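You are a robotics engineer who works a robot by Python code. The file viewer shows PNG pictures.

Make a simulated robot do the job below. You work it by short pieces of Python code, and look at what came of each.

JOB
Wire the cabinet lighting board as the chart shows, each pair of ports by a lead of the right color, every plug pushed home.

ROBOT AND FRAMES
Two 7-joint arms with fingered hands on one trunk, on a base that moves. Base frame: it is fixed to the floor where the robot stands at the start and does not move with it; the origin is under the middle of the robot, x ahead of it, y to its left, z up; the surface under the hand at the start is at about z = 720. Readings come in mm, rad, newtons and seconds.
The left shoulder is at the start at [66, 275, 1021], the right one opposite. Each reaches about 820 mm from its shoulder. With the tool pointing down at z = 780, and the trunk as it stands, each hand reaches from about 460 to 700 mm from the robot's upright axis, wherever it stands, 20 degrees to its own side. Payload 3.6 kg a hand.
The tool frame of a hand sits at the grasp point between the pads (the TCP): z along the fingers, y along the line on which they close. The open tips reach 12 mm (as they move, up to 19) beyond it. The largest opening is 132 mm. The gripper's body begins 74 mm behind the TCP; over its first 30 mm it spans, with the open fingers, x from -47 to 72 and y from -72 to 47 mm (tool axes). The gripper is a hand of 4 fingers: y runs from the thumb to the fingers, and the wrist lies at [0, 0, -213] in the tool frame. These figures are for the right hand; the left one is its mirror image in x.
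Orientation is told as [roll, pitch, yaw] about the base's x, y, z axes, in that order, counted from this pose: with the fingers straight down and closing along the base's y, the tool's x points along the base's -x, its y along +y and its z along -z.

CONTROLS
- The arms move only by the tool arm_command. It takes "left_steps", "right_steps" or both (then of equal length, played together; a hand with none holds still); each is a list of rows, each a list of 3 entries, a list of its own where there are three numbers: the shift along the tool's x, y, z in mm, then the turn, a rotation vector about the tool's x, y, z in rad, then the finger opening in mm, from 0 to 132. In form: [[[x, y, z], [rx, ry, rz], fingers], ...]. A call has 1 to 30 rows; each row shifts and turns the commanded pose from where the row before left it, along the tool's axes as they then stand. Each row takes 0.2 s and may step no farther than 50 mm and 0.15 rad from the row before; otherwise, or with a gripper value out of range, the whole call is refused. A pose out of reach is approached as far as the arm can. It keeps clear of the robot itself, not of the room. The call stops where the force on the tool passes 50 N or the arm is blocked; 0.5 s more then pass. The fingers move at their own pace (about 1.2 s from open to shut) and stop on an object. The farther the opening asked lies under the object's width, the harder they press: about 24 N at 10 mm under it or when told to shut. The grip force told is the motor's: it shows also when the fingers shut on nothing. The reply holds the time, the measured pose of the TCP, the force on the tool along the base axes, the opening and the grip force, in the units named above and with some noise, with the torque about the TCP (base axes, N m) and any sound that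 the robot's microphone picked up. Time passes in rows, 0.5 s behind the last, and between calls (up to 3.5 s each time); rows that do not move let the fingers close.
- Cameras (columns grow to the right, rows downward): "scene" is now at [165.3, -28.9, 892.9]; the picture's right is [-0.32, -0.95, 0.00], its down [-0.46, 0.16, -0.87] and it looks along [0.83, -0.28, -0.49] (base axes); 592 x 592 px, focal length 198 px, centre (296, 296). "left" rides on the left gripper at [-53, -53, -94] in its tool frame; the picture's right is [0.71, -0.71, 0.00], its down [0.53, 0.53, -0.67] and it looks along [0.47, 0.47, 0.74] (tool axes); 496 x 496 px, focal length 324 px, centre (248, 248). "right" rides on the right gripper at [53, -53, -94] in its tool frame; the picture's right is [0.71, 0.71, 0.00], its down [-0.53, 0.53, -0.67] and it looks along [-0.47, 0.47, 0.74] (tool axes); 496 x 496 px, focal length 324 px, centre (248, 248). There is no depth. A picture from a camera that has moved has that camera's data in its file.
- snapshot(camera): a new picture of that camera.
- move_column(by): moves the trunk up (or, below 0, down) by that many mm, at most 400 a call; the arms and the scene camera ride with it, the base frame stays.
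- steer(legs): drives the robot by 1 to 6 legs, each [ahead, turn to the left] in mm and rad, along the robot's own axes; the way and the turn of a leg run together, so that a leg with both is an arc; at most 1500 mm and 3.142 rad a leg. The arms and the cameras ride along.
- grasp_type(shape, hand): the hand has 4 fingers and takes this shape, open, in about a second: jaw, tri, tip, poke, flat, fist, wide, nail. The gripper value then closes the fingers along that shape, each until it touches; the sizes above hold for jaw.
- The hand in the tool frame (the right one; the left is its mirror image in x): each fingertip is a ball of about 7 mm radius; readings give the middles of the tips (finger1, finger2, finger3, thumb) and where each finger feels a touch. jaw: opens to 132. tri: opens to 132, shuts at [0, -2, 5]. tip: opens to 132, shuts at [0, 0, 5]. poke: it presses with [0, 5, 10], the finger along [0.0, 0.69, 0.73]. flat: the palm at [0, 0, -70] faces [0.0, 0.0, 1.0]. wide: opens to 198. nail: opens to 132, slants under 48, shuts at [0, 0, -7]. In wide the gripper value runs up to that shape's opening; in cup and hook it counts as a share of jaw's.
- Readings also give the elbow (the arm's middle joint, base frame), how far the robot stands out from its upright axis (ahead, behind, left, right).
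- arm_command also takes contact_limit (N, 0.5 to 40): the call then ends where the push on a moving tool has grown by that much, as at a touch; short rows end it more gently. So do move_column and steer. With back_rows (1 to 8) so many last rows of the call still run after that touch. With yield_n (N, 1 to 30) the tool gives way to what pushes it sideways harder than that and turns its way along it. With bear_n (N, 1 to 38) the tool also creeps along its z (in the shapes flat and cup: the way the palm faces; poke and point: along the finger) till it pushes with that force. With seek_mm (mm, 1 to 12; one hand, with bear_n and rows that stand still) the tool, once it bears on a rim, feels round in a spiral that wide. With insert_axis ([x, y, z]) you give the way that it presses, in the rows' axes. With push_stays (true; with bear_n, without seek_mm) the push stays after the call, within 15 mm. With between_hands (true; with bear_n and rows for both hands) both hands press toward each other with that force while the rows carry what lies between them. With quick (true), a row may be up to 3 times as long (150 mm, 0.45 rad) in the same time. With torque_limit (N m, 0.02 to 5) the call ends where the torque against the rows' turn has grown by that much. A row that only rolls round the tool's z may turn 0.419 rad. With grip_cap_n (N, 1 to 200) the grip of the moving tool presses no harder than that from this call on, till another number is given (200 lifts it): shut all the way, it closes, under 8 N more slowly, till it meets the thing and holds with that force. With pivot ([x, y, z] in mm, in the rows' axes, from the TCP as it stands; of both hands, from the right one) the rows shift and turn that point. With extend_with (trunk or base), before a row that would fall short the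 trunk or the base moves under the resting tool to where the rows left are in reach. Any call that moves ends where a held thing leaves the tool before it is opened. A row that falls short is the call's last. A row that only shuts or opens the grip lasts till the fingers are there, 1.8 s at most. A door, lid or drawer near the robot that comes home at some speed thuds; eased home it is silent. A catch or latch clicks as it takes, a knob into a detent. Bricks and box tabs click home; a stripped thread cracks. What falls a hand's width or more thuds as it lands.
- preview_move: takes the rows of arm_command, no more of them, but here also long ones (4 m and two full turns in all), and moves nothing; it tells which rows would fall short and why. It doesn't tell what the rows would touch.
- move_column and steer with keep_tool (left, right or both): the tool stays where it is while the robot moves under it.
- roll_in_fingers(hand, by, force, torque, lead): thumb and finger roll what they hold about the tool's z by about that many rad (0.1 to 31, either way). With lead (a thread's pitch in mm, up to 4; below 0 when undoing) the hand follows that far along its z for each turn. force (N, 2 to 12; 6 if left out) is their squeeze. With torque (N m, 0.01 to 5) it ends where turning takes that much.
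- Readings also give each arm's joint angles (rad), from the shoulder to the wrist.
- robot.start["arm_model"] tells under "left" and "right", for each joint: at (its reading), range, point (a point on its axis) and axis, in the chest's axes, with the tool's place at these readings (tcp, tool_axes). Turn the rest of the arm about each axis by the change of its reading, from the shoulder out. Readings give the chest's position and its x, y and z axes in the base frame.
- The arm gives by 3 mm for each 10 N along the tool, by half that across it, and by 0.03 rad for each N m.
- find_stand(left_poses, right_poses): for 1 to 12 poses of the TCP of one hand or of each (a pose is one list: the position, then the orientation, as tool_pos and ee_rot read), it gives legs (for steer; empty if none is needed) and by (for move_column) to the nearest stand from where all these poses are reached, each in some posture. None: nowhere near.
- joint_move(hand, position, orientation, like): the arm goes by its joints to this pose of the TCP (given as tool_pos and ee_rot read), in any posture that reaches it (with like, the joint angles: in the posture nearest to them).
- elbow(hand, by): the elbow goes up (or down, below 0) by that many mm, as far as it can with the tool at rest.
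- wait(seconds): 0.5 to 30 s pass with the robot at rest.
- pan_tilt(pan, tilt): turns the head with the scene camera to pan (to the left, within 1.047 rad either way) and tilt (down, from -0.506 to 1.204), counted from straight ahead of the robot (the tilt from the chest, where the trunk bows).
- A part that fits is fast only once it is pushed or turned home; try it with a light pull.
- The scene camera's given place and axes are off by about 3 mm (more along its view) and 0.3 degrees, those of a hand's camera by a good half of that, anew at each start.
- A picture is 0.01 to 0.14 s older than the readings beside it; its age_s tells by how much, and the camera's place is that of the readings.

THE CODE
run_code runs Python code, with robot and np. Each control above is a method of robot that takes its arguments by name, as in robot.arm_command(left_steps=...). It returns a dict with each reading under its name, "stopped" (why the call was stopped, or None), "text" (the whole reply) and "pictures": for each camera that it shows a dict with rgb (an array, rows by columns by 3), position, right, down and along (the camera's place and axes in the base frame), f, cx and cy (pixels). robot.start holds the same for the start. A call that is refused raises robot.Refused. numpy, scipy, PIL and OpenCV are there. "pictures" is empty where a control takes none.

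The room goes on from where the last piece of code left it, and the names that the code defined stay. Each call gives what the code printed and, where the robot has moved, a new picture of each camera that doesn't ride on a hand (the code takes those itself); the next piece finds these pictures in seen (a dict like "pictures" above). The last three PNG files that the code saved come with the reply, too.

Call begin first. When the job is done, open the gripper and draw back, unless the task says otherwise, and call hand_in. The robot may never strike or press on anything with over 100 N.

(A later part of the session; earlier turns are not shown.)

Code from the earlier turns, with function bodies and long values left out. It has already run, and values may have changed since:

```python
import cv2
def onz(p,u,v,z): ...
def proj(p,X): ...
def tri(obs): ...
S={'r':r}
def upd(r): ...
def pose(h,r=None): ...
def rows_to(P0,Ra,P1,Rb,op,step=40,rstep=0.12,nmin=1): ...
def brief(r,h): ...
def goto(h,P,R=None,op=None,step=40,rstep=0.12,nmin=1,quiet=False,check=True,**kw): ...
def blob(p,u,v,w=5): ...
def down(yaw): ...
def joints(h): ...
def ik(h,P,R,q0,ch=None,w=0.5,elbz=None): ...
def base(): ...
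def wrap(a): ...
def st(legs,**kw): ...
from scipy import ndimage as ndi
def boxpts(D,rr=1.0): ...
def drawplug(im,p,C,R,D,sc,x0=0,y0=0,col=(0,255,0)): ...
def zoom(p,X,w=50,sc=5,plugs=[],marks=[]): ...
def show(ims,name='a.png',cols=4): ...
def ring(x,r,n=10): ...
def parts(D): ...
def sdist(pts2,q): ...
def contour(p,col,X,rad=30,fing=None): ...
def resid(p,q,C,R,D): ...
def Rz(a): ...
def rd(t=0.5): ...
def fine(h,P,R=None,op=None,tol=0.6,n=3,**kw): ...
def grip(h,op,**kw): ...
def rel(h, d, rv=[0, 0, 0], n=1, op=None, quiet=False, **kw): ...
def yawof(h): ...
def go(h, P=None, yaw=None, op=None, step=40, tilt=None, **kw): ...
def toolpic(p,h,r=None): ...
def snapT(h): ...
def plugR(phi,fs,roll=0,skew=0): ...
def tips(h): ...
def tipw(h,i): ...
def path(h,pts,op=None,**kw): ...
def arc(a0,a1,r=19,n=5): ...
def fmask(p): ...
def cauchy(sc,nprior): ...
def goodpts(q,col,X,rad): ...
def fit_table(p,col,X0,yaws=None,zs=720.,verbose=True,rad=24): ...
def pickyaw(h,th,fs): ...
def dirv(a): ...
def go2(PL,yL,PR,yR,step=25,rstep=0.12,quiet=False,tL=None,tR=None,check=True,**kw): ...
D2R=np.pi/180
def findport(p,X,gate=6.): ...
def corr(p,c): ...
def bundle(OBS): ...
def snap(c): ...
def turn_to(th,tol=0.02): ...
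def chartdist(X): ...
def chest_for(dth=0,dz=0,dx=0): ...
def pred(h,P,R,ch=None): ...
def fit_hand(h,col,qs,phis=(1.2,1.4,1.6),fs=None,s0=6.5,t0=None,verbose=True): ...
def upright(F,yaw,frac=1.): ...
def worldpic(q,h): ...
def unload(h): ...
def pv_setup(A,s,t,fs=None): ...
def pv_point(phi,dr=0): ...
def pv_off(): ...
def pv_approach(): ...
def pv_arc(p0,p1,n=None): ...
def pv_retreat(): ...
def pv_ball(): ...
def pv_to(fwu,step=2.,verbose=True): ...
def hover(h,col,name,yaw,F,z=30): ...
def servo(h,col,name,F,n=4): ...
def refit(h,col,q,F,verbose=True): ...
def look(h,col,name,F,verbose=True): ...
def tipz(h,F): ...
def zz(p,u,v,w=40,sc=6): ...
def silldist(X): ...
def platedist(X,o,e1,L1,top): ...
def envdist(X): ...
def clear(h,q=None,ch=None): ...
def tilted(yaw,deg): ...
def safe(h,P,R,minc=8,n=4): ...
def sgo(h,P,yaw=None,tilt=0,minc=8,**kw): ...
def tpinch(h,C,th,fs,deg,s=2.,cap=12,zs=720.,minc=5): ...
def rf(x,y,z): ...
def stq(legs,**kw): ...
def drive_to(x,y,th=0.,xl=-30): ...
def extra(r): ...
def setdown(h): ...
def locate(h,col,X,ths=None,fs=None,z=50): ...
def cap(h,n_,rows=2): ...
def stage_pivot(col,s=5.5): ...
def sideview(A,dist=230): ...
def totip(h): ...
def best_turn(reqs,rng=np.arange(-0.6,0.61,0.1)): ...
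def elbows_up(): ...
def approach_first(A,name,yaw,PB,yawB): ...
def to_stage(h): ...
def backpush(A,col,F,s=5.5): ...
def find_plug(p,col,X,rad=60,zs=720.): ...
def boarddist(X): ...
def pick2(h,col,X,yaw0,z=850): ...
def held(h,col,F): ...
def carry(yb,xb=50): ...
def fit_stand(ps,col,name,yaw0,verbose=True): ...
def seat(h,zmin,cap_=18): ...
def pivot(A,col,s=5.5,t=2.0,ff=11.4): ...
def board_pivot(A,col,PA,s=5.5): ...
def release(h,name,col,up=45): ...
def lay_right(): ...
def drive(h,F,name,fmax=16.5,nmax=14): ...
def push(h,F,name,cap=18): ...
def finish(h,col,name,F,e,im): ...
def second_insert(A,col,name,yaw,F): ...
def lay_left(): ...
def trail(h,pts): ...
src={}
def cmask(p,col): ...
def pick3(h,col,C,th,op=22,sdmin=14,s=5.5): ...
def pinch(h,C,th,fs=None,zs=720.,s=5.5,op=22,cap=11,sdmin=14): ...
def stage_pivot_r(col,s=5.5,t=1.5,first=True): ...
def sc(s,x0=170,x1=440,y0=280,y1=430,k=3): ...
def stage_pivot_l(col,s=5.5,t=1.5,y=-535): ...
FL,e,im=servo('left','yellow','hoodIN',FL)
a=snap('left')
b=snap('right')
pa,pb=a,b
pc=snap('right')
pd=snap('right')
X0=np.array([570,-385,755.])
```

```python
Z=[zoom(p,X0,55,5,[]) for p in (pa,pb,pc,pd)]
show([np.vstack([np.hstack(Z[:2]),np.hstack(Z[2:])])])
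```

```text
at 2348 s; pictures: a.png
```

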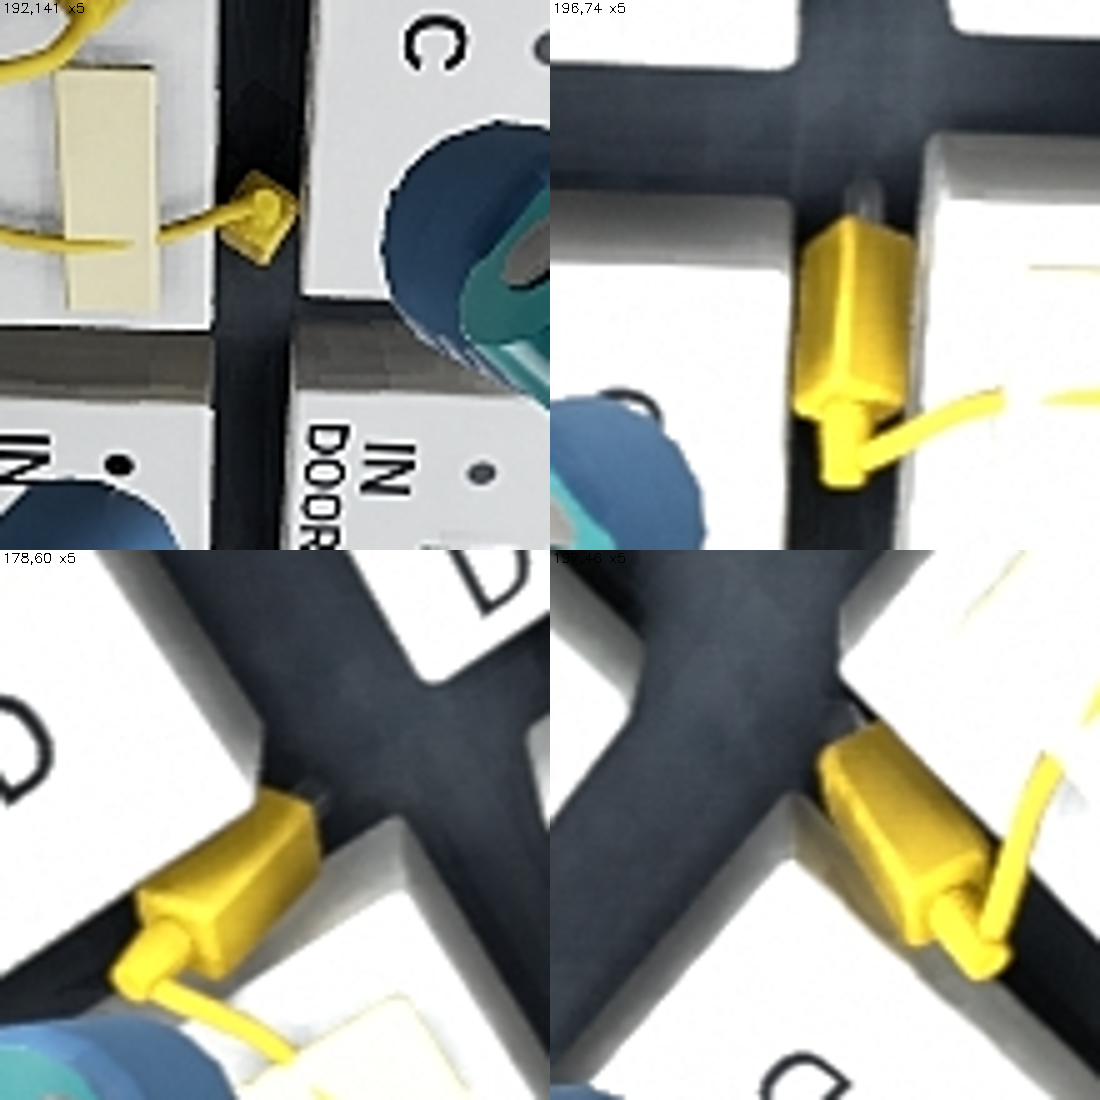

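```python
def org(p): 
    u,v=proj(p,X0);return np.array([int(u-55),int(v-55)])
def ob(p,x,y,qx,qy): return (p,*(org(p)+np.array([x-qx,y-qy])/5))
print('boot end',tri([ob(pa,265,203,0,0),ob(pb,843,478,550,0),ob(pc,130,980,0,550),ob(pd,990,965,550,550)]))
print('boot base',tri([ob(pb,845,405,550,0),ob(pc,178,935,0,550),ob(pd,942,908,550,550)]))
print('pin tip',tri([ob(pb,866,178,550,0),ob(pc,325,785,0,550)]))
print('cord at strip',tri([ob(pa,157,236,0,0),ob(pb,1003,398,550,0),ob(pc,292,1058,0,550),ob(pd,1050,755,550,550)]))
show([cv2.resize(x['rgb'][:380],None,fx=1.6,fy=1.6,interpolation=cv2.INTER_CUBIC) for x in (pc,pd)])
```

```text
boot end (array([ 567.609, -359.723,  765.697]), [[-0.4, -0.4], [0.2, 0.2], [0.7, 0.1], [-1.2, 1.1]])
boot base (array([ 567.164, -366.842,  757.861]), [[0.4, 0.6], [0.6, -1.0], [0.2, 0.5]])
pin tip (array([ 564.062, -388.807,  728.711]), [[0.3, 0.6], [0.3, -0.6]])
cord at strip (array([ 544.904, -370.216,  761.871]), [[-0.6, -0.1], [0.5, 0.0], [0.6, -0.9], [-0.1, 1.8]])
at 2348 s; pictures: a.png
```

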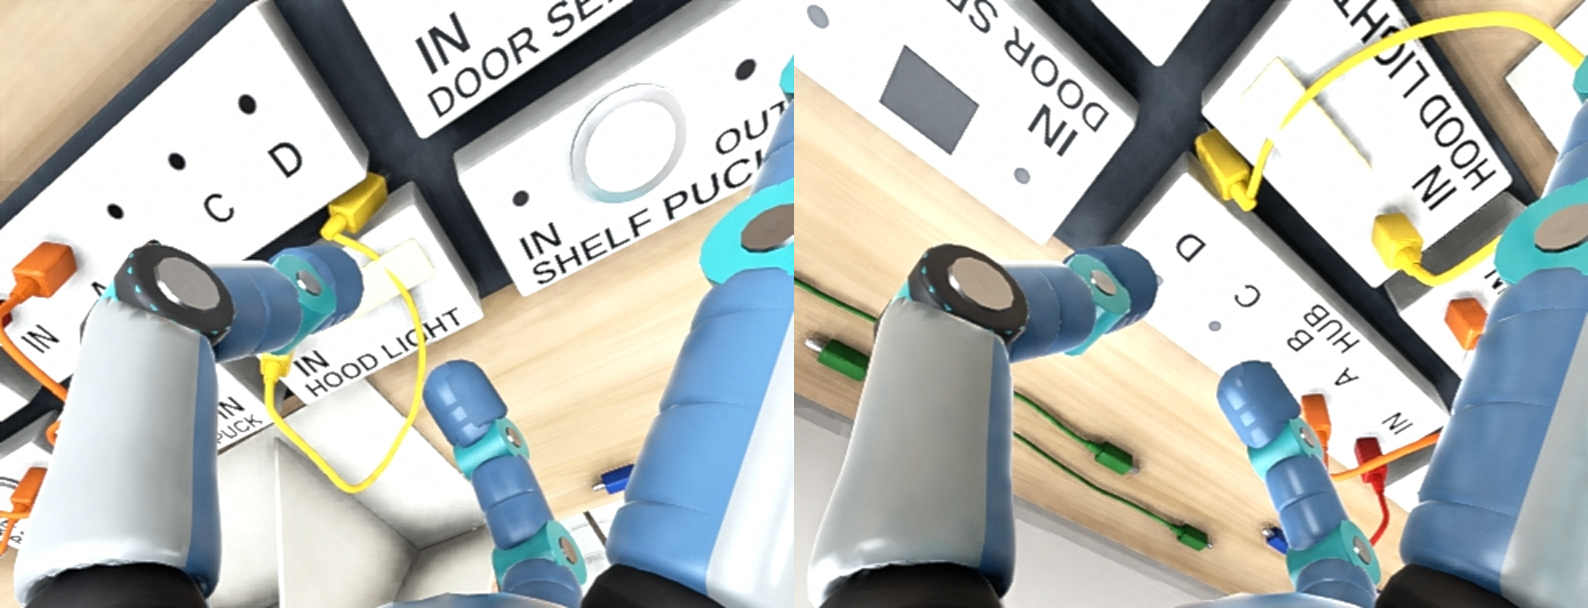

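```python
def cord3d(p0,uvs,others,col,zr=(722,900)):
    D=[ndi.distance_transform_edt(~cmask(p,col))-ndi.distance_transform_edt(cmask(p,col))*0.5 for p in others];out=[]
    for u,v in uvs:
        zs=np.arange(*zr,0.5);X=np.array([onz(p0,u,v,z) for z in zs]);c=np.zeros(len(zs))
        for p,d in zip(others,D):
            uv=np.array([proj(p,x) for x in X]);N=d.shape[0]
            c+=np.minimum(ndi.map_coordinates(d,[uv[:,1]-.5,uv[:,0]-.5],order=1,mode='nearest'),6)
        i=np.argmin(c);out.append(X[i]);print((round(u),round(v)),X[i].round(1),round(c[i],1))
    return np.array(out)
uv=np.array([(385,272),(405,300),(417,335),(420,365),(414,400),(400,435),(380,470),(352,490),(320,472),(290,440),(270,405)])/1.6
W=cord3d(pc,uv,[pa,pb,pd],'yellow')
```

```text
(241, 170) [ 555.3 -381.8  803. ] 6.1
(253, 188) [ 501.5 -355.2  726. ] 2.8
(261, 209) [ 501.7 -362.   765. ] 2.3
(262, 228) [ 484.3 -352.4  764. ] -3.1
(259, 250) [ 467.7 -337.7  767. ] -4.0
(250, 272) [ 466.2 -327.3  786.5] -2.3
(238, 294) [ 528.8 -362.3  869.5] -0.1
(220, 306) [ 480.8 -309.7  824. ] 3.9
(200, 295) [ 500.7 -307.2  825.5] 8.9
(181, 275) [ 520.5 -306.2  820.5] 8.6
(169, 253) [ 534.9 -305.7  810.5] 5.4
at 2348 s; pictures: none, as the robot has not moved
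```

```python
sgo('right',[540,-400,900],90*D2R,step=15)
G=np.array([488,-355,764.])
best_turn([('right',G+[0,0,5],down(155*D2R)),('left',pose('left')[0],pose('left')[1])])
sgo('right',[495,-365,880],155*D2R,step=12);rd();pe=snap('right')
sgo('right',G+[0,0,55],155*D2R,step=8);rd();pf=snap('right')
show([zoom(pe,G,110,3,[],[G]),zoom(pf,G,110,3,[],[G])])
```

```text
right [540.9, -401.3, 900.2] pred (94, 'hand') now (96, 'hand')
turn -0.0 [((26, 'fore'), 0.0, 0.87), ((95, 'fing'), 0.0, 1.77)]
base [  48.    -325.1     -0.201] (98, 'fing') (96, 'hand')
right [493.5, -362.7, 878.2] pred (19, 'fing') now (19, 'fing')
right [489.3, -356.7, 820.1] pred (23, 'fing') now (29, 'hand')
at 2356 s; pictures: scene, a.png
```

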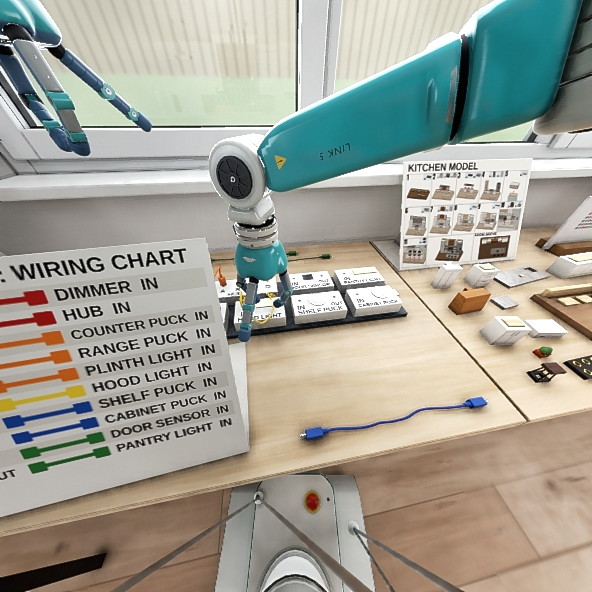

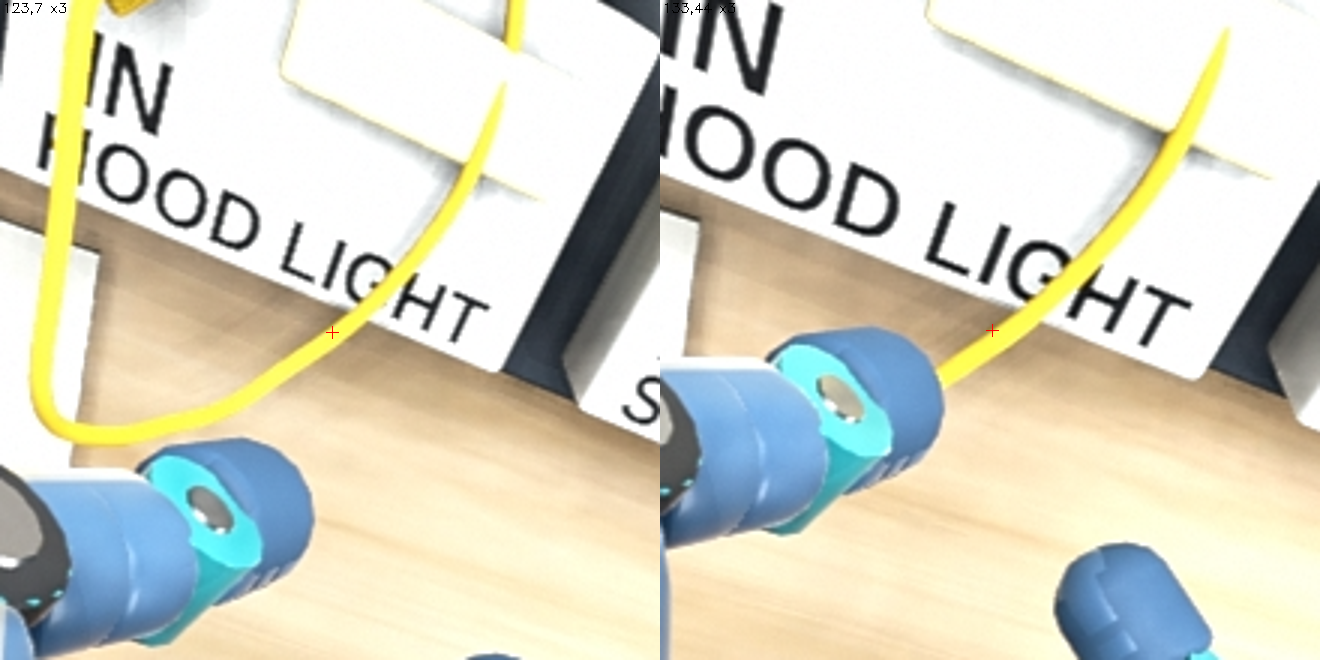

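```python
def zp(p,X,w,sc,x,y):
    u,v=proj(p,X);return int(u-w)+x/sc,int(v-w)+y/sc
for xy in [(0,180),(540,378)]: print('edge',onz(pf,*zp(pf,G,110,3,*xy),762).round(1))
uvs=[zp(pe,G,110,3,*xy) for xy in [(400,275),(335,335),(280,375),(220,412),(160,430),(110,436)]]
W=cord3d(pe,uvs,[pa,pb,pc,pd],'yellow',(745,800))
```

```text
edge [ 492.8 -299.6  762. ]
edge [ 491.1 -392.3  762. ]
(256, 99) [ 503.6 -364.6  763. ] -4.4
(235, 119) [ 487.3 -355.9  763. ] -5.9
(216, 132) [ 476. -347.  766.] -5.3
(196, 144) [ 467.1 -336.8  774. ] -6.1
(176, 150) [ 466.3 -326.4  789. ] -3.7
(160, 152) [ 459.9 -316.7  786. ] 9.3
at 2356 s; pictures: none, as the robot has not moved
```

```python
G=np.array([476.5,-347.5,769.5])
sgo('right',G+[0,0,25],162*D2R,step=8,op=18);rd()
fine('right',G+[0,0,25],down(162*D2R),tol=0.8,n=2)
r=goto('right',G,down(162*D2R),step=3,contact_limit=2,quiet=True);brief(r,'right');print(r.get('right_touch'))
a=snap('right')
r=grip('right',0,grip_cap_n=12,n=3)
b=snap('right')
rel('right',[8,-4,20],n=3,contact_limit=3)
c=snap('right');print(S['r'].get('right_touch'))
show([x['rgb'][:380,50:450] for x in (a,b,c)])
```

```text
right [474.1, -346.3, 793.3] pred (12, 'hand') now (11, 'hand')
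right pos [477.5, -345.2, 767.7] rot [0.0, 0.002, 2.828] F [0.5, 0.6, 0.4] op 16.6 gf 0.1 elb [321.8, -562.9, 1100.8] stop None
None
right pos [477.5, -345.4, 767.9] rot [0.0, 0.002, 2.828] F [-0.6, 0.2, 0.3] op 0.1 gf 12.2 elb [321.8, -562.9, 1100.8] stop None
  tips [[89.1, -0.4, -3.1], [0.6, -0.2, 8.3], [-89.9, 0.1, -2.7], [0.2, -3.8, 6.3]] None
right pos [486.3, -351.4, 789.3] rot [0.0, 0.002, 2.828] F [0.5, 0.4, 0.0] op 0.1 gf 11.8 elb [325.7, -568.5, 1111.3] stop None
None
at 2366 s; pictures: scene, a.png
```

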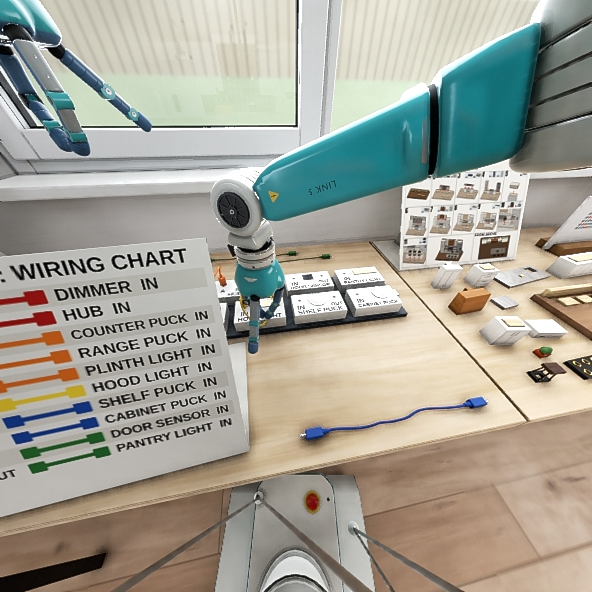

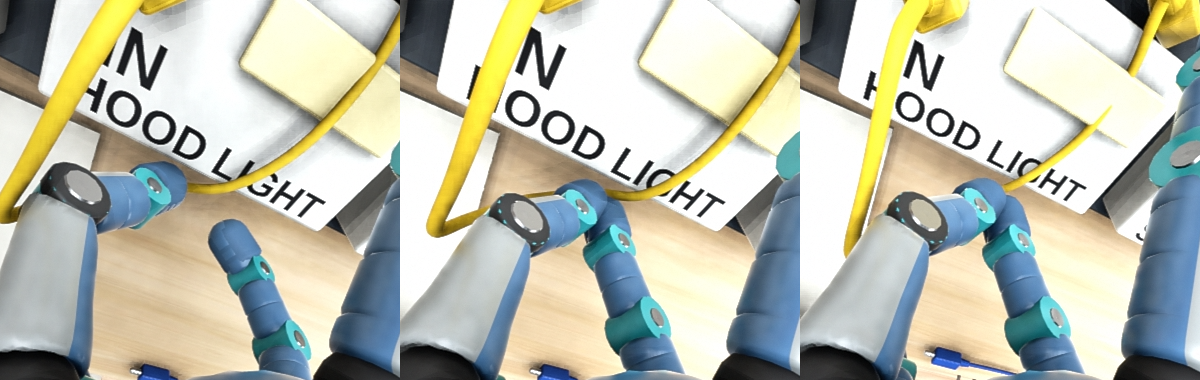

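```python
grip('right',26,n=2)
rel('right',[10,-20,40],n=5,contact_limit=3)
sgo('right',[520,-400,890],120*D2R,step=12)
sgo('right',[520,-400,890],45*D2R,step=12);rd();pa=snap('right')
sgo('right',[520,-345,900],0*D2R,step=12);rd();pb=snap('right')
sgo('right',[545,-350,900],90*D2R,step=12);rd();pc=snap('right')
show([cv2.resize(x['rgb'][:380],None,fx=1.2,fy=1.2,interpolation=cv2.INTER_CUBIC) for x in (pa,pb,pc)])
```

```text
right pos [486.2, -351.4, 789.1] rot [0.0, 0.002, 2.828] F [-0.4, -0.4, -0.1] op 26.1 gf 0.0 elb [325.7, -568.5, 1111.3] stop None
  tips [[95.6, -0.3, -10.9], [0.3, 18.9, 5.6], [-94.7, 0.2, -7.9], [0.3, -20.5, 4.5]] None
right pos [496.0, -371.9, 828.2] rot [0.0, 0.002, 2.828] F [0.6, 0.7, 0.1] op 26.1 gf 0.1 elb [339.6, -594.8, 1139.1] stop None
right [520.8, -398.3, 890.4] pred (49, 'fing') now (66, 'fing')
right [517.9, -402.3, 891.1] pred (79, 'hand') now (81, 'hand')
right [520.4, -343.9, 898.1] pred (36, 'fing') now (34, 'fing')
right [546.0, -350.6, 902.6] pred (55, 'hand') now (75, 'hand')
at 2382 s; pictures: scene, a.png
```

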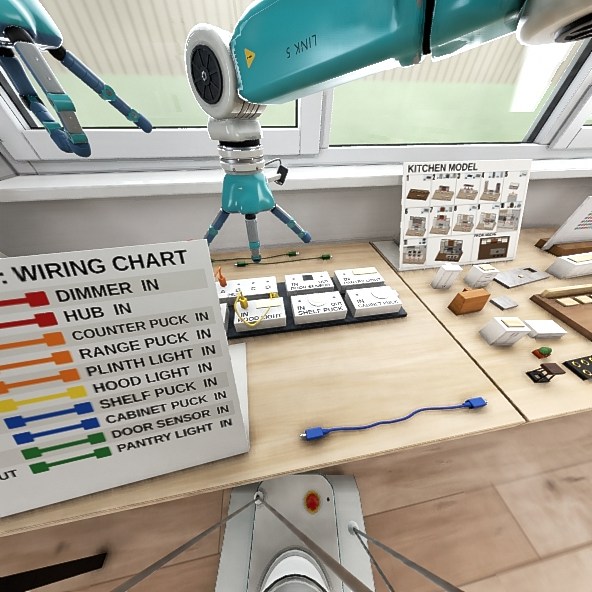

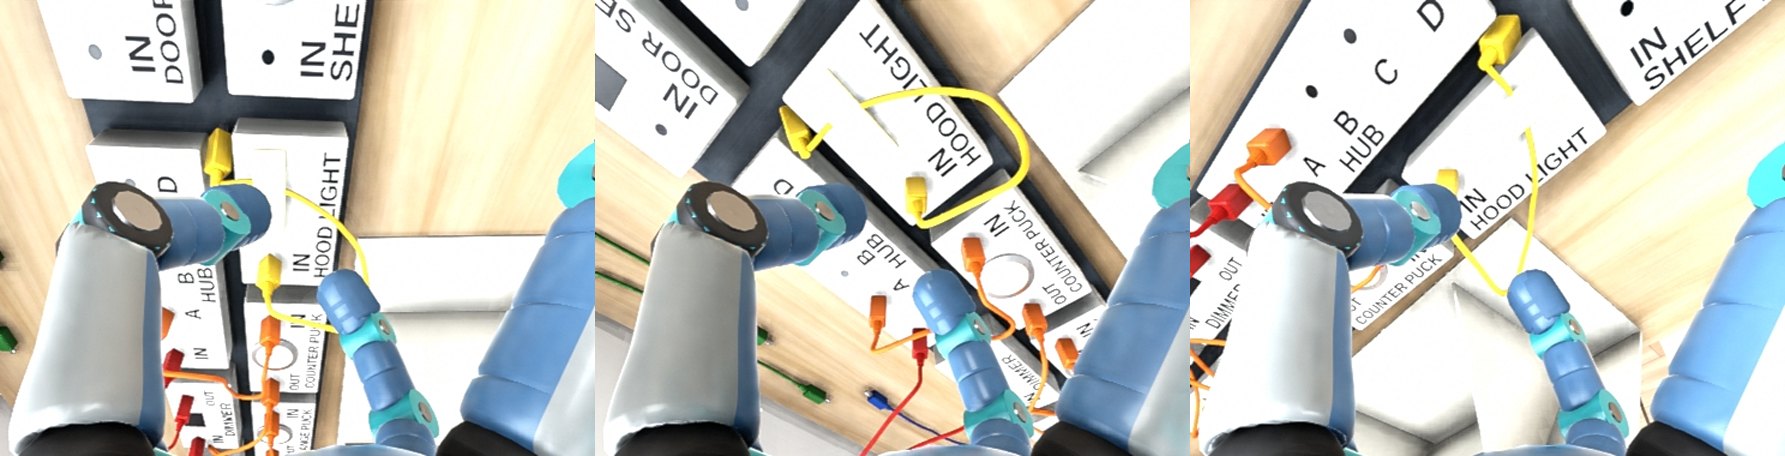

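```python
uv=np.array([(935-595,221),(955-595,215),(980-595,203),(1005-595,187),(1021-595,170),(1025-595,150),(1015-595,122),(995-595,101),(965-595,92),(930-595,90),(895-595,96)])/1.2
W=cord3d(pb,uv,[pa,pc],'yellow',(755,850))
```

```text
(283, 184) [ 526.8 -306.8  818.5] -2.3
(300, 179) [ 518.4 -300.1  814.5] -1.1
(321, 169) [ 504.4 -298.1  817.5] 1.1
(342, 156) [ 489.5 -301.5  826.5] 4.9
(355, 142) [ 482.5 -281.3  786. ] 4.9
(358, 125) [ 475.8 -273.7  755. ] 11.7
(350, 102) [ 470.6 -305.2  785.5] 1.0
(333, 84) [ 472.4 -314.7  768.5] -1.3
(308, 77) [ 481.5 -327.2  760. ] -2.5
(279, 75) [ 494.2 -342.1  762.5] -1.9
(250, 80) [ 509.7 -353.5  763. ] -1.9
at 2382 s; pictures: none, as the robot has not moved
```

```python
sgo('right',[520,-330,900],5*D2R,step=12)
G=np.array([509,-300,807.])
sgo('right',G+[0,0,45],5*D2R,step=8,op=30);rd();a=snap('right')
r=goto('right',G,down(5*D2R),step=4,contact_limit=2,quiet=True);brief(r,'right');rd()
b=snap('right')
r=grip('right',0,grip_cap_n=6,n=3)
c=snap('right')
show([x['rgb'][:380,50:450] for x in (a,b,c)])
```

```text
right [520.6, -328.7, 898.3] pred (31, 'fing') now (30, 'fing')
Traceback (most recent call last):
  File "code164", line 3, in <module>
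    sgo('right',G+[0,0,45],5*D2R,step=8,op=30);rd();a=snap('right')
    ~~~^^^^^^^^^^^^^^^^^^^^^^^^^^^^^^^^^^^^^^^
  File "code52", line 13, in sgo
    c=safe(h,P,R,minc);r=goto(h,P,R,quiet=True,**kw);YAW[h]=yaw
                         ~~~~^^^^^^^^^^^^^^^^^^^^^^^
  File "code6", line 16, in goto
    raise RuntimeError(pr['text'])
RuntimeError: right hand would fall short: row 5, 6, 7 (row 5: the arm would meet the robot's body; short by 8.0 mm and 0.0 rad; the last pose is in reach with the trunk moved by -100.0 mm; with extend_with the robot looks for a place from which the rows are in reach)
right fingertips at the last pose, as now bent (base frame): [[412.0, -310.0, 862.0], [506.0, -282.0, 846.0], [602.0, -292.0, 861.0], [510.0, -321.0, 847.0]]
at 2385 s; pictures: scene
```

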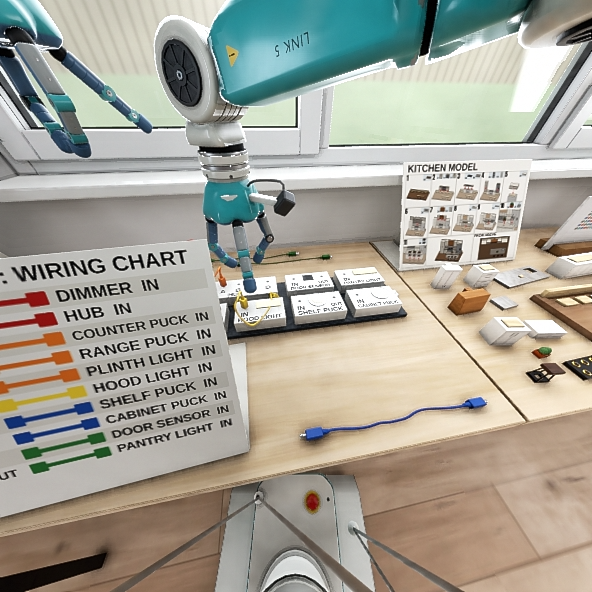

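```python
stq([[0,0.4]],keep_tool='both');print(base(),clear('left'),clear('right'))
sgo('right',G+[0,0,45],5*D2R,step=8,op=30);rd();a=snap('right')
r=goto('right',G,down(5*D2R),step=4,contact_limit=2,quiet=True);brief(r,'right');rd()
b=snap('right')
r=grip('right',0,grip_cap_n=6,n=3)
c=snap('right')
show([x['rgb'][:380,50:450] for x in (a,b,c)])
```

```text
[  52.9   -350.3      0.212] (92, 'fing') (27, 'fing')
right [509.6, -300.2, 852.0] pred (27, 'fing') now (30, 'hand')
right pos [508.3, -299.9, 806.4] rot [0.001, 0.001, 0.091] F [0.1, 0.2, -0.2] op 28.6 gf 0.0 elb [443.3, -566.1, 1119.5] stop None
right pos [508.2, -299.8, 806.7] rot [0.001, -0.001, 0.091] F [0.6, -0.1, -0.3] op 0.0 gf 6.1 elb [443.3, -566.1, 1119.5] stop None
  tips [[89.4, -0.1, -2.9], [0.2, 3.6, 5.9], [-86.0, -0.1, -0.8], [0.3, -5.2, 4.5]] None
at 2397 s; pictures: scene, a.png
```

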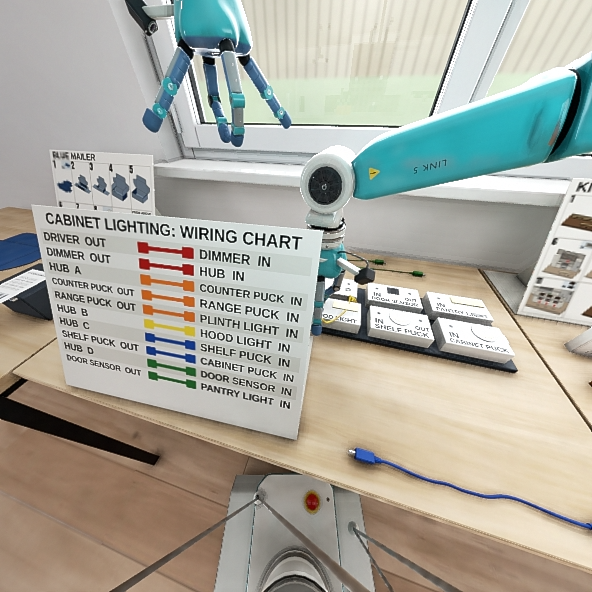

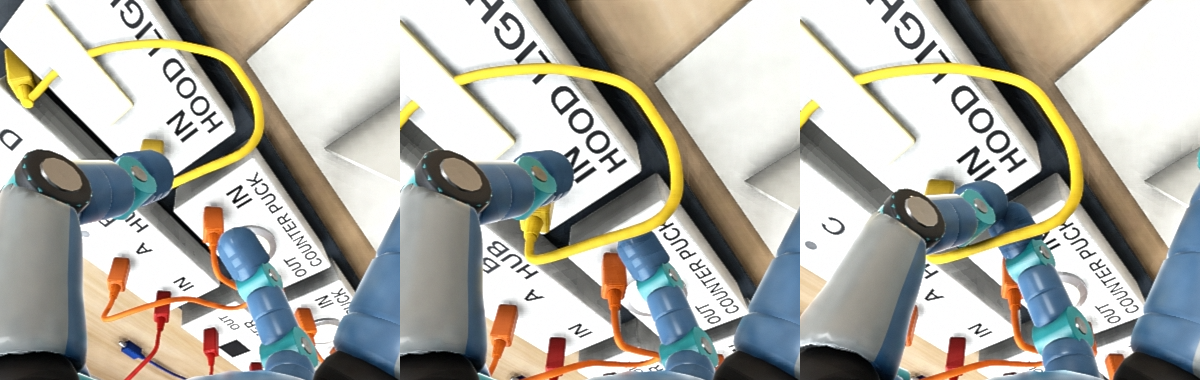

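```python
ims=[]
for P,y in [([512,-315,835],20),([525,-345,865],45),([540,-375,890],70),([540,-395,905],85)]:
    r=sgo('right',P,y*D2R,step=6,contact_limit=3.5);rd();print(S['r']['right_mean force'],r['stopped'])
    ims.append(snap('right')['rgb'][:400,50:450])
    if r['stopped']: break
show(ims)
```

```text
right [512.9, -315.2, 836.3] pred (30, 'hand') now (34, 'hand')
[0.09, -0.11, -0.11] None
right [524.8, -343.4, 863.1] pred (39, 'hand') now (53, 'hand')
[0.69, 1.21, -2.58] None
right pos [528.7, -350.1, 866.0] rot [0.001, 0.003, 0.874] F [0.7, 1.1, -2.3] op 0.0 gf 6.4 elb [461.7, -618.0, 1163.3] stop stopped in row 3 (right hand): the force on the tool changed by as much as was asked; the commanded pose now lies on the row's line, as far along as the tool got
right [528.7, -350.1, 866.0] pred (59, 'hand') now (58, 'hand')
[-0.02, 1.25, -2.43] stopped in row 3 (right hand): the force on the tool changed by as much as was asked; the commanded pose now lies on the row's line, as far along as the tool got
at 2404 s; pictures: scene, a.png
```

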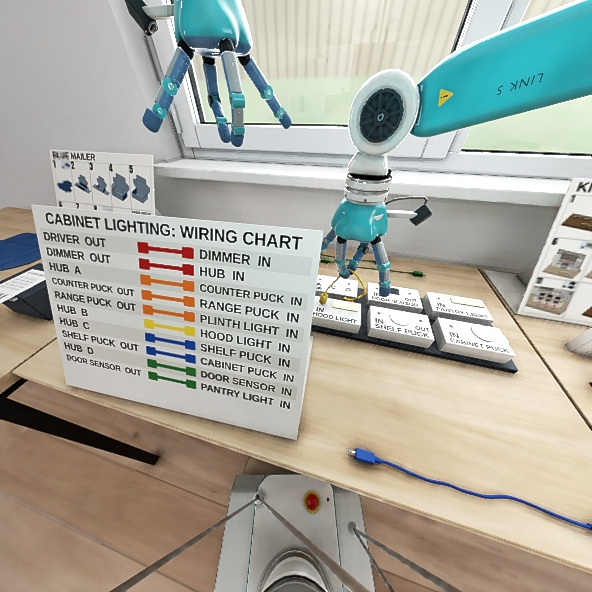

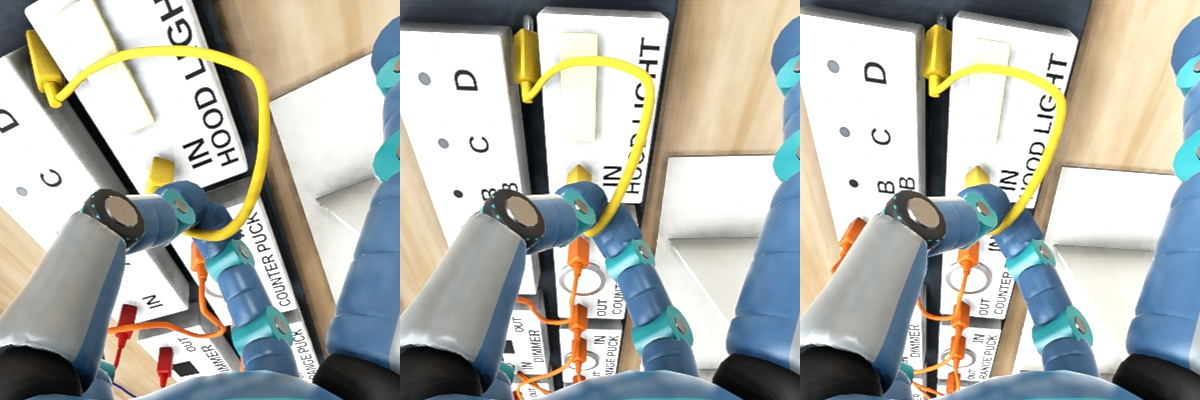

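```python
sgo('right',[520,-325,835],35*D2R,step=6)
grip('right',30,n=3)
rel('right',[5,-5,60],n=6,contact_limit=3)
sgo('right',[575,-385,880],45*D2R,step=12);rd();pa=snap('right')
sgo('right',[575,-365,880],110*D2R,step=12);rd();pb=snap('right')
sgo('right',[570,-362,880],0*D2R,step=12);rd();pc=snap('right')
X0=np.array([567,-365,760.])
show([zoom(p,X0,50,5,[]) for p in (pa,pb,pc)])
```

```text
right [519.9, -326.6, 836.1] pred (43, 'hand') now (41, 'hand')
right pos [520.0, -326.7, 836.1] rot [-0.005, -0.001, 0.611] F [0.7, 1.1, -0.1] op 29.9 gf 0.1 elb [455.1, -595.9, 1142.6] stop None
  tips [[93.1, -0.5, -6.1], [0.3, 21.4, 5.4], [-92.6, -0.6, -5.1], [0.6, -20.7, 4.8]] None
right pos [522.2, -332.1, 894.5] rot [-0.006, -0.001, 0.611] F [0.2, -1.0, -0.4] op 29.9 gf 0.0 elb [460.8, -606.5, 1175.1] stop None
right [577.2, -384.9, 880.7] pred (63, 'hand') now (116, 'hand')
right [572.8, -363.2, 879.3] pred (107, 'hand') now (106, 'hand')
right [571.4, -363.8, 878.9] pred (92, 'fing') now (93, 'fing')
at 2419 s; pictures: scene, a.png
```

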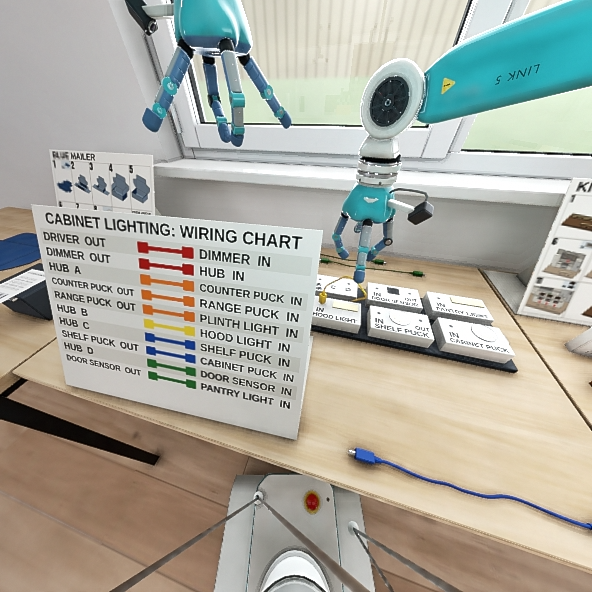

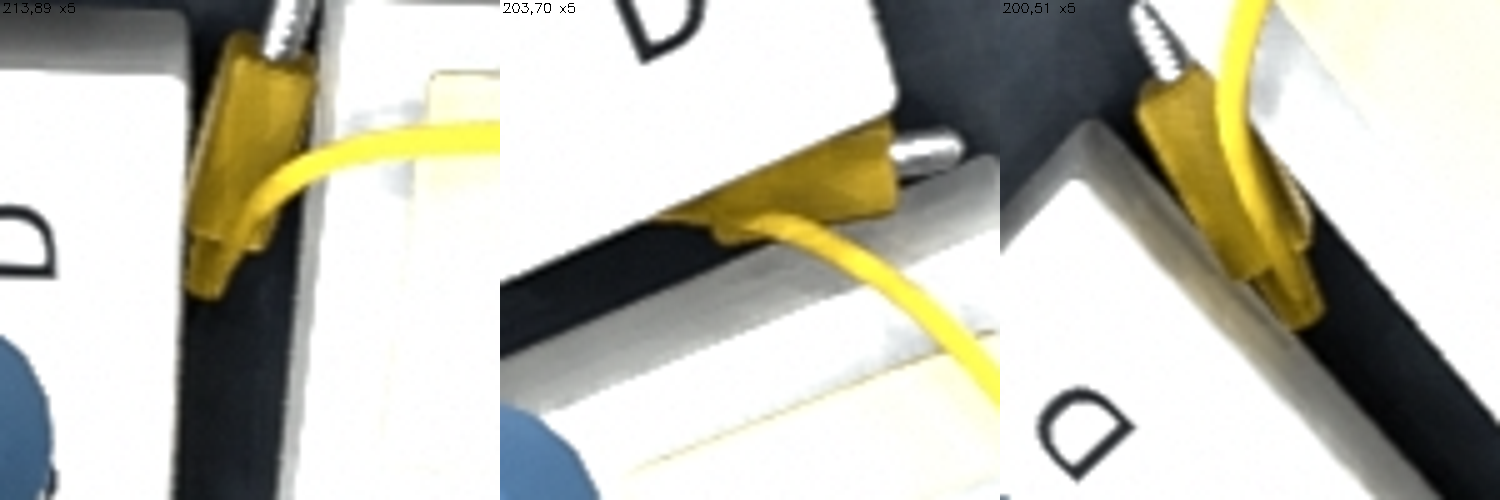

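```python
def trace(p,col,uv0,n=14,step=12,dir0=None):
    m=cmask(p,col);dt=ndi.gaussian_filter(ndi.distance_transform_edt(m),0.8);P=[np.array(uv0,float)];a=dir0
    for i in range(n):
        best=None
        for b in a+np.radians(np.arange(-60,61,3)):
            ts=np.linspace(.3,1,4)[:,None]*step*np.array([np.cos(b),np.sin(b)])+P[-1]
            v=ndi.map_coordinates(dt,[ts[:,1]-.5,ts[:,0]-.5],order=1).mean()
            if best is None or v>best[0]: best=(v,b,ts[-1])
        if best[0]<0.4: break
        a=best[1];P.append(best[2])
    return np.array(P)
T=trace(pb,'yellow',np.array([203,70])+np.array([770-500,222])/5,16,11,0.4)
W=cord3d(pb,T,[pa,pc],'yellow',(735,860))
ims=[]
for p in (pa,pb,pc):
    im=cv2.resize(p['rgb'][:380],None,fx=1.2,fy=1.2,interpolation=cv2.INTER_CUBIC)
    for w in W:
        u,v=proj(p,w)*1.2;cv2.circle(im,(int(u),int(v)),2,(255,0,0),-1)
    ims.append(im)
show(ims)
```

```text
(257, 114) [ 566.8 -367.6  751.5] -7.2
(266, 108) [ 565.8 -373.9  744. ] -9.3
(276, 105) [ 565.5 -381.5  748. ] -7.2
(280, 95) [ 568.3 -385.5  740. ] 0.4
at 2419 s; pictures: a.png
```

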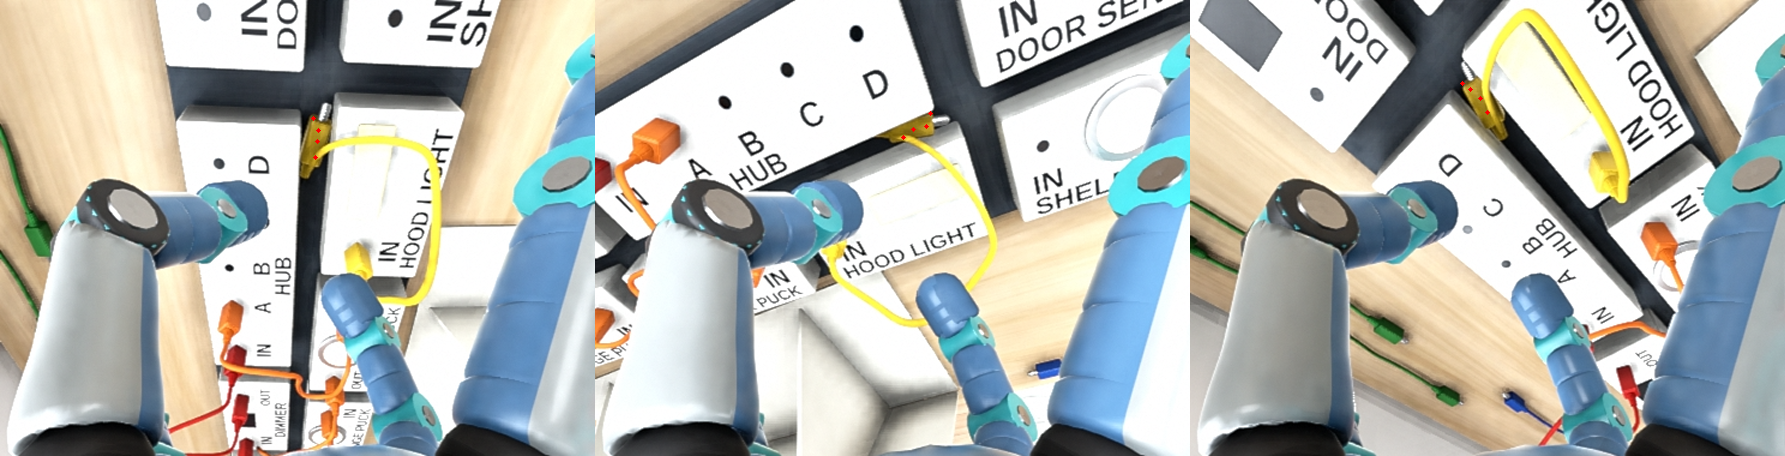

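```python
T=trace(pb,'yellow',np.array([925-595,148])/1.2,16,10,0.7)
W=cord3d(pb,T,[pa,pc],'yellow',(750,860))
```

```text
(275, 123) [ 561.5 -377.6  766. ] -6.4
(284, 128) [ 559.  -382.2  773. ] -6.4
(291, 135) [ 557.3 -385.4  783. ] -3.4
(298, 142) [ 548.1 -387.   776.5] -2.0
(305, 150) [ 543.3 -389.6  780. ] -1.4
(311, 158) [ 541.1 -391.7  788.5] -1.8
(317, 165) [ 538.  -393.6  795. ] -0.4
(322, 174) [ 534.1 -394.9  800. ] -0.4
(327, 182) [ 530.7 -396.2  805.5] 1.0
(330, 192) [ 527.  -395.9  810.5] -1.1
(332, 202) [ 523.5 -395.1  815.5] -2.6
(331, 212) [ 521.9 -392.7  822. ] -4.2
(326, 221) [ 521.  -388.7  827. ] -4.0
(320, 228) [ 520.9 -384.2  831.5] -4.5
(314, 236) [ 521.1 -379.9  836.5] -4.2
(310, 245) [ 521.6 -376.7  843. ] -3.9
at 2419 s; pictures: none, as the robot has not moved
```

```python
G=np.array([542,-391,793.])
sgo('right',[545,-392,880],2*D2R,step=10,op=26)
sgo('right',G+[0,0,40],2*D2R,step=8,op=26);rd();a=snap('right')
r=goto('right',G,down(2*D2R),step=4,contact_limit=2,quiet=True);brief(r,'right');rd()
b=snap('right')
show([zoom(x,G-[0,0,5],130,2,[],[G-[0,0,5]]) for x in (a,b)])
```

```text
right [543.9, -390.5, 879.7] pred (94, 'fing') now (91, 'hand')
right [542.1, -392.5, 833.3] pred (90, 'hand') now (91, 'hand')
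right pos [545.1, -390.7, 792.1] rot [0.002, 0.002, 0.038] F [-0.6, -0.2, -0.6] op 25.1 gf 0.1 elb [447.0, -639.5, 1116.1] stop None
at 2426 s; pictures: scene, a.png
```

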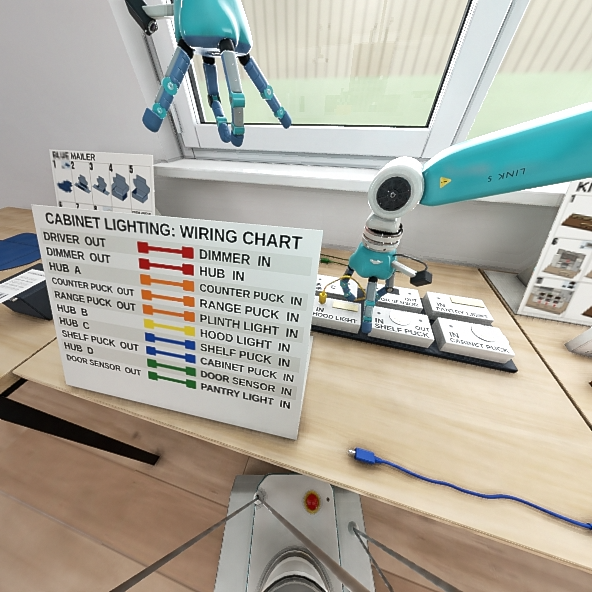

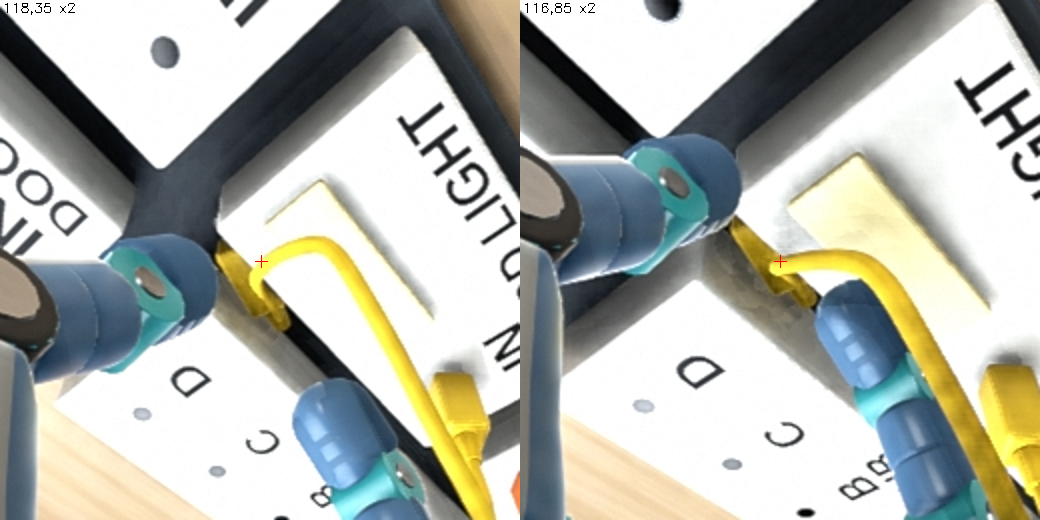

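```python
fine('right',G+[-1,0,0],down(2*D2R),tol=0.8,n=2)
r=grip('right',0,grip_cap_n=10,n=3)
a=snap('right')
rel('right',[6,4,25],n=4,contact_limit=3);rd()
b=snap('right');print(S['r'].get('right_touch'))
show([x['rgb'][:380,50:450] for x in (a,b)])
```

```text
right pos [541.1, -390.5, 791.7] rot [-0.006, 0.005, 0.032] F [0.2, 0.2, 0.4] op 0.1 gf 10.1 elb [446.5, -639.9, 1121.4] stop None
  tips [[90.7, -0.4, -5.3], [-0.2, 3.0, 9.0], [-89.8, -0.1, -4.4], [-0.2, -4.2, 6.8]] None
right pos [546.5, -386.3, 817.6] rot [-0.006, 0.005, 0.032] F [0.7, -0.3, -0.1] op 0.1 gf 10.4 elb [451.6, -639.8, 1131.6] stop None
None
at 2432 s; pictures: scene, a.png
```

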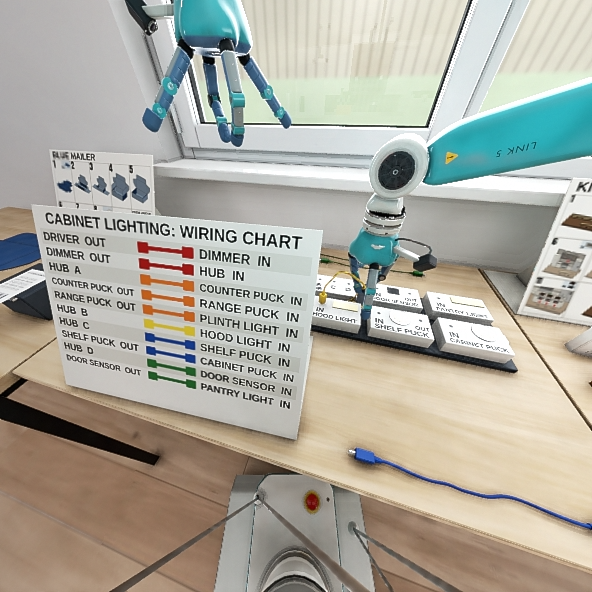

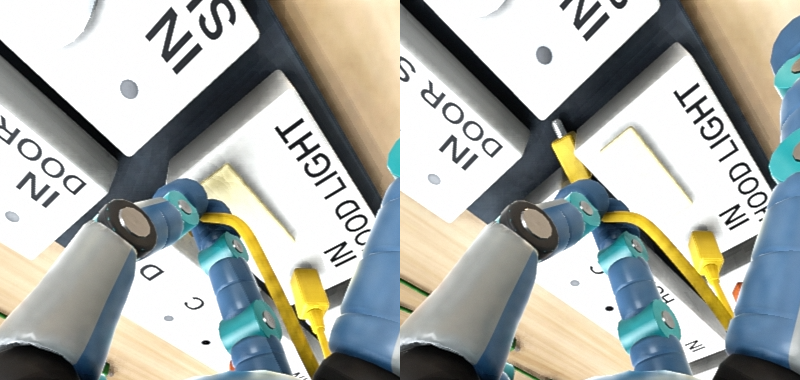

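```python
rel('right',[4,0,35],n=6,contact_limit=3);rd();a=snap('right')
rel('right',[-5,-8,30],n=6,contact_limit=3);rd();b=snap('right');s=snap('scene')
print(S['r']['right_mean force'])
show([a['rgb'][:380,50:450],b['rgb'][:380,50:450],sc(s,300,430,220,340,4)])
```

```text
right pos [550.0, -387.6, 853.1] rot [-0.006, 0.005, 0.03] F [-0.1, 0.1, 0.5] op 0.1 gf 9.3 elb [453.7, -644.7, 1148.3] stop None
right pos [544.5, -394.8, 882.1] rot [-0.004, 0.005, 0.03] F [0.0, 0.1, 0.1] op 0.1 gf 9.7 elb [455.1, -663.7, 1170.6] stop None
[-0.3, -0.13, -0.03]
at 2437 s; pictures: scene, a.png
```

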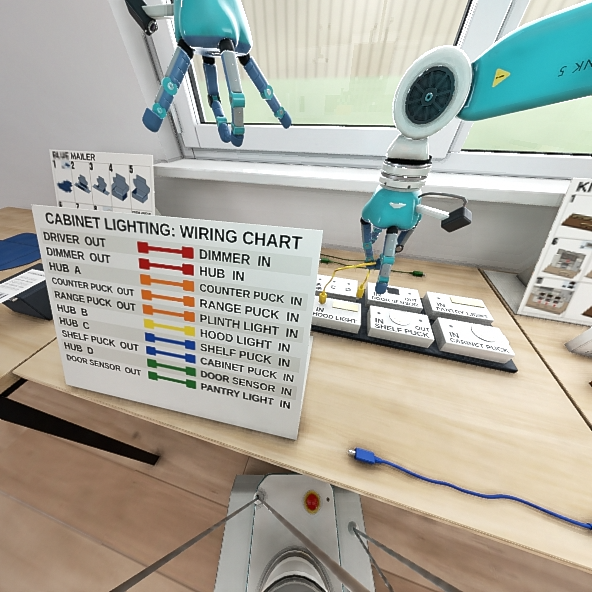

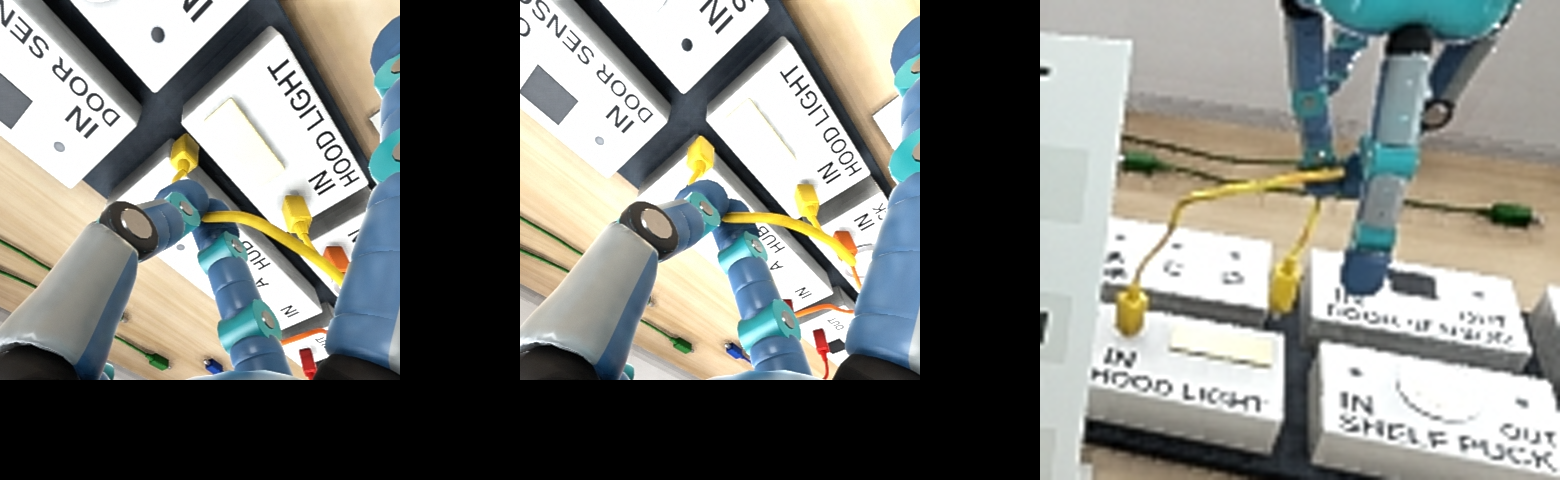

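```python
X,err=tri([(b,230,157),(s,361.2,291.2)]);print(X,err,X-pose('right')[0])
r=sgo('right',[490,-410,872],-8*D2R,step=6,contact_limit=2.5);rd();print(S['r']['right_mean force'])
r=sgo('right',[440,-415,845],-8*D2R,step=6,contact_limit=2.5);rd();print(S['r']['right_mean force'])
b=snap('right');s=snap('scene')
show([b['rgb'],sc(s,300,430,240,380,4)])
```

```text
[ 565.011 -389.586  786.357] [[-0.4, -2.6], [-0.5, -0.5]] [ 20.411   5.314 -95.643]
right [489.2, -411.8, 873.4] pred (69, 'hand') now (69, 'hand')
[-0.39, 0.16, -0.08]
right [442.6, -414.9, 843.5] pred (59, 'hand') now (57, 'hand')
[0.84, 0.52, -0.46]
at 2445 s; pictures: scene, a.png
```

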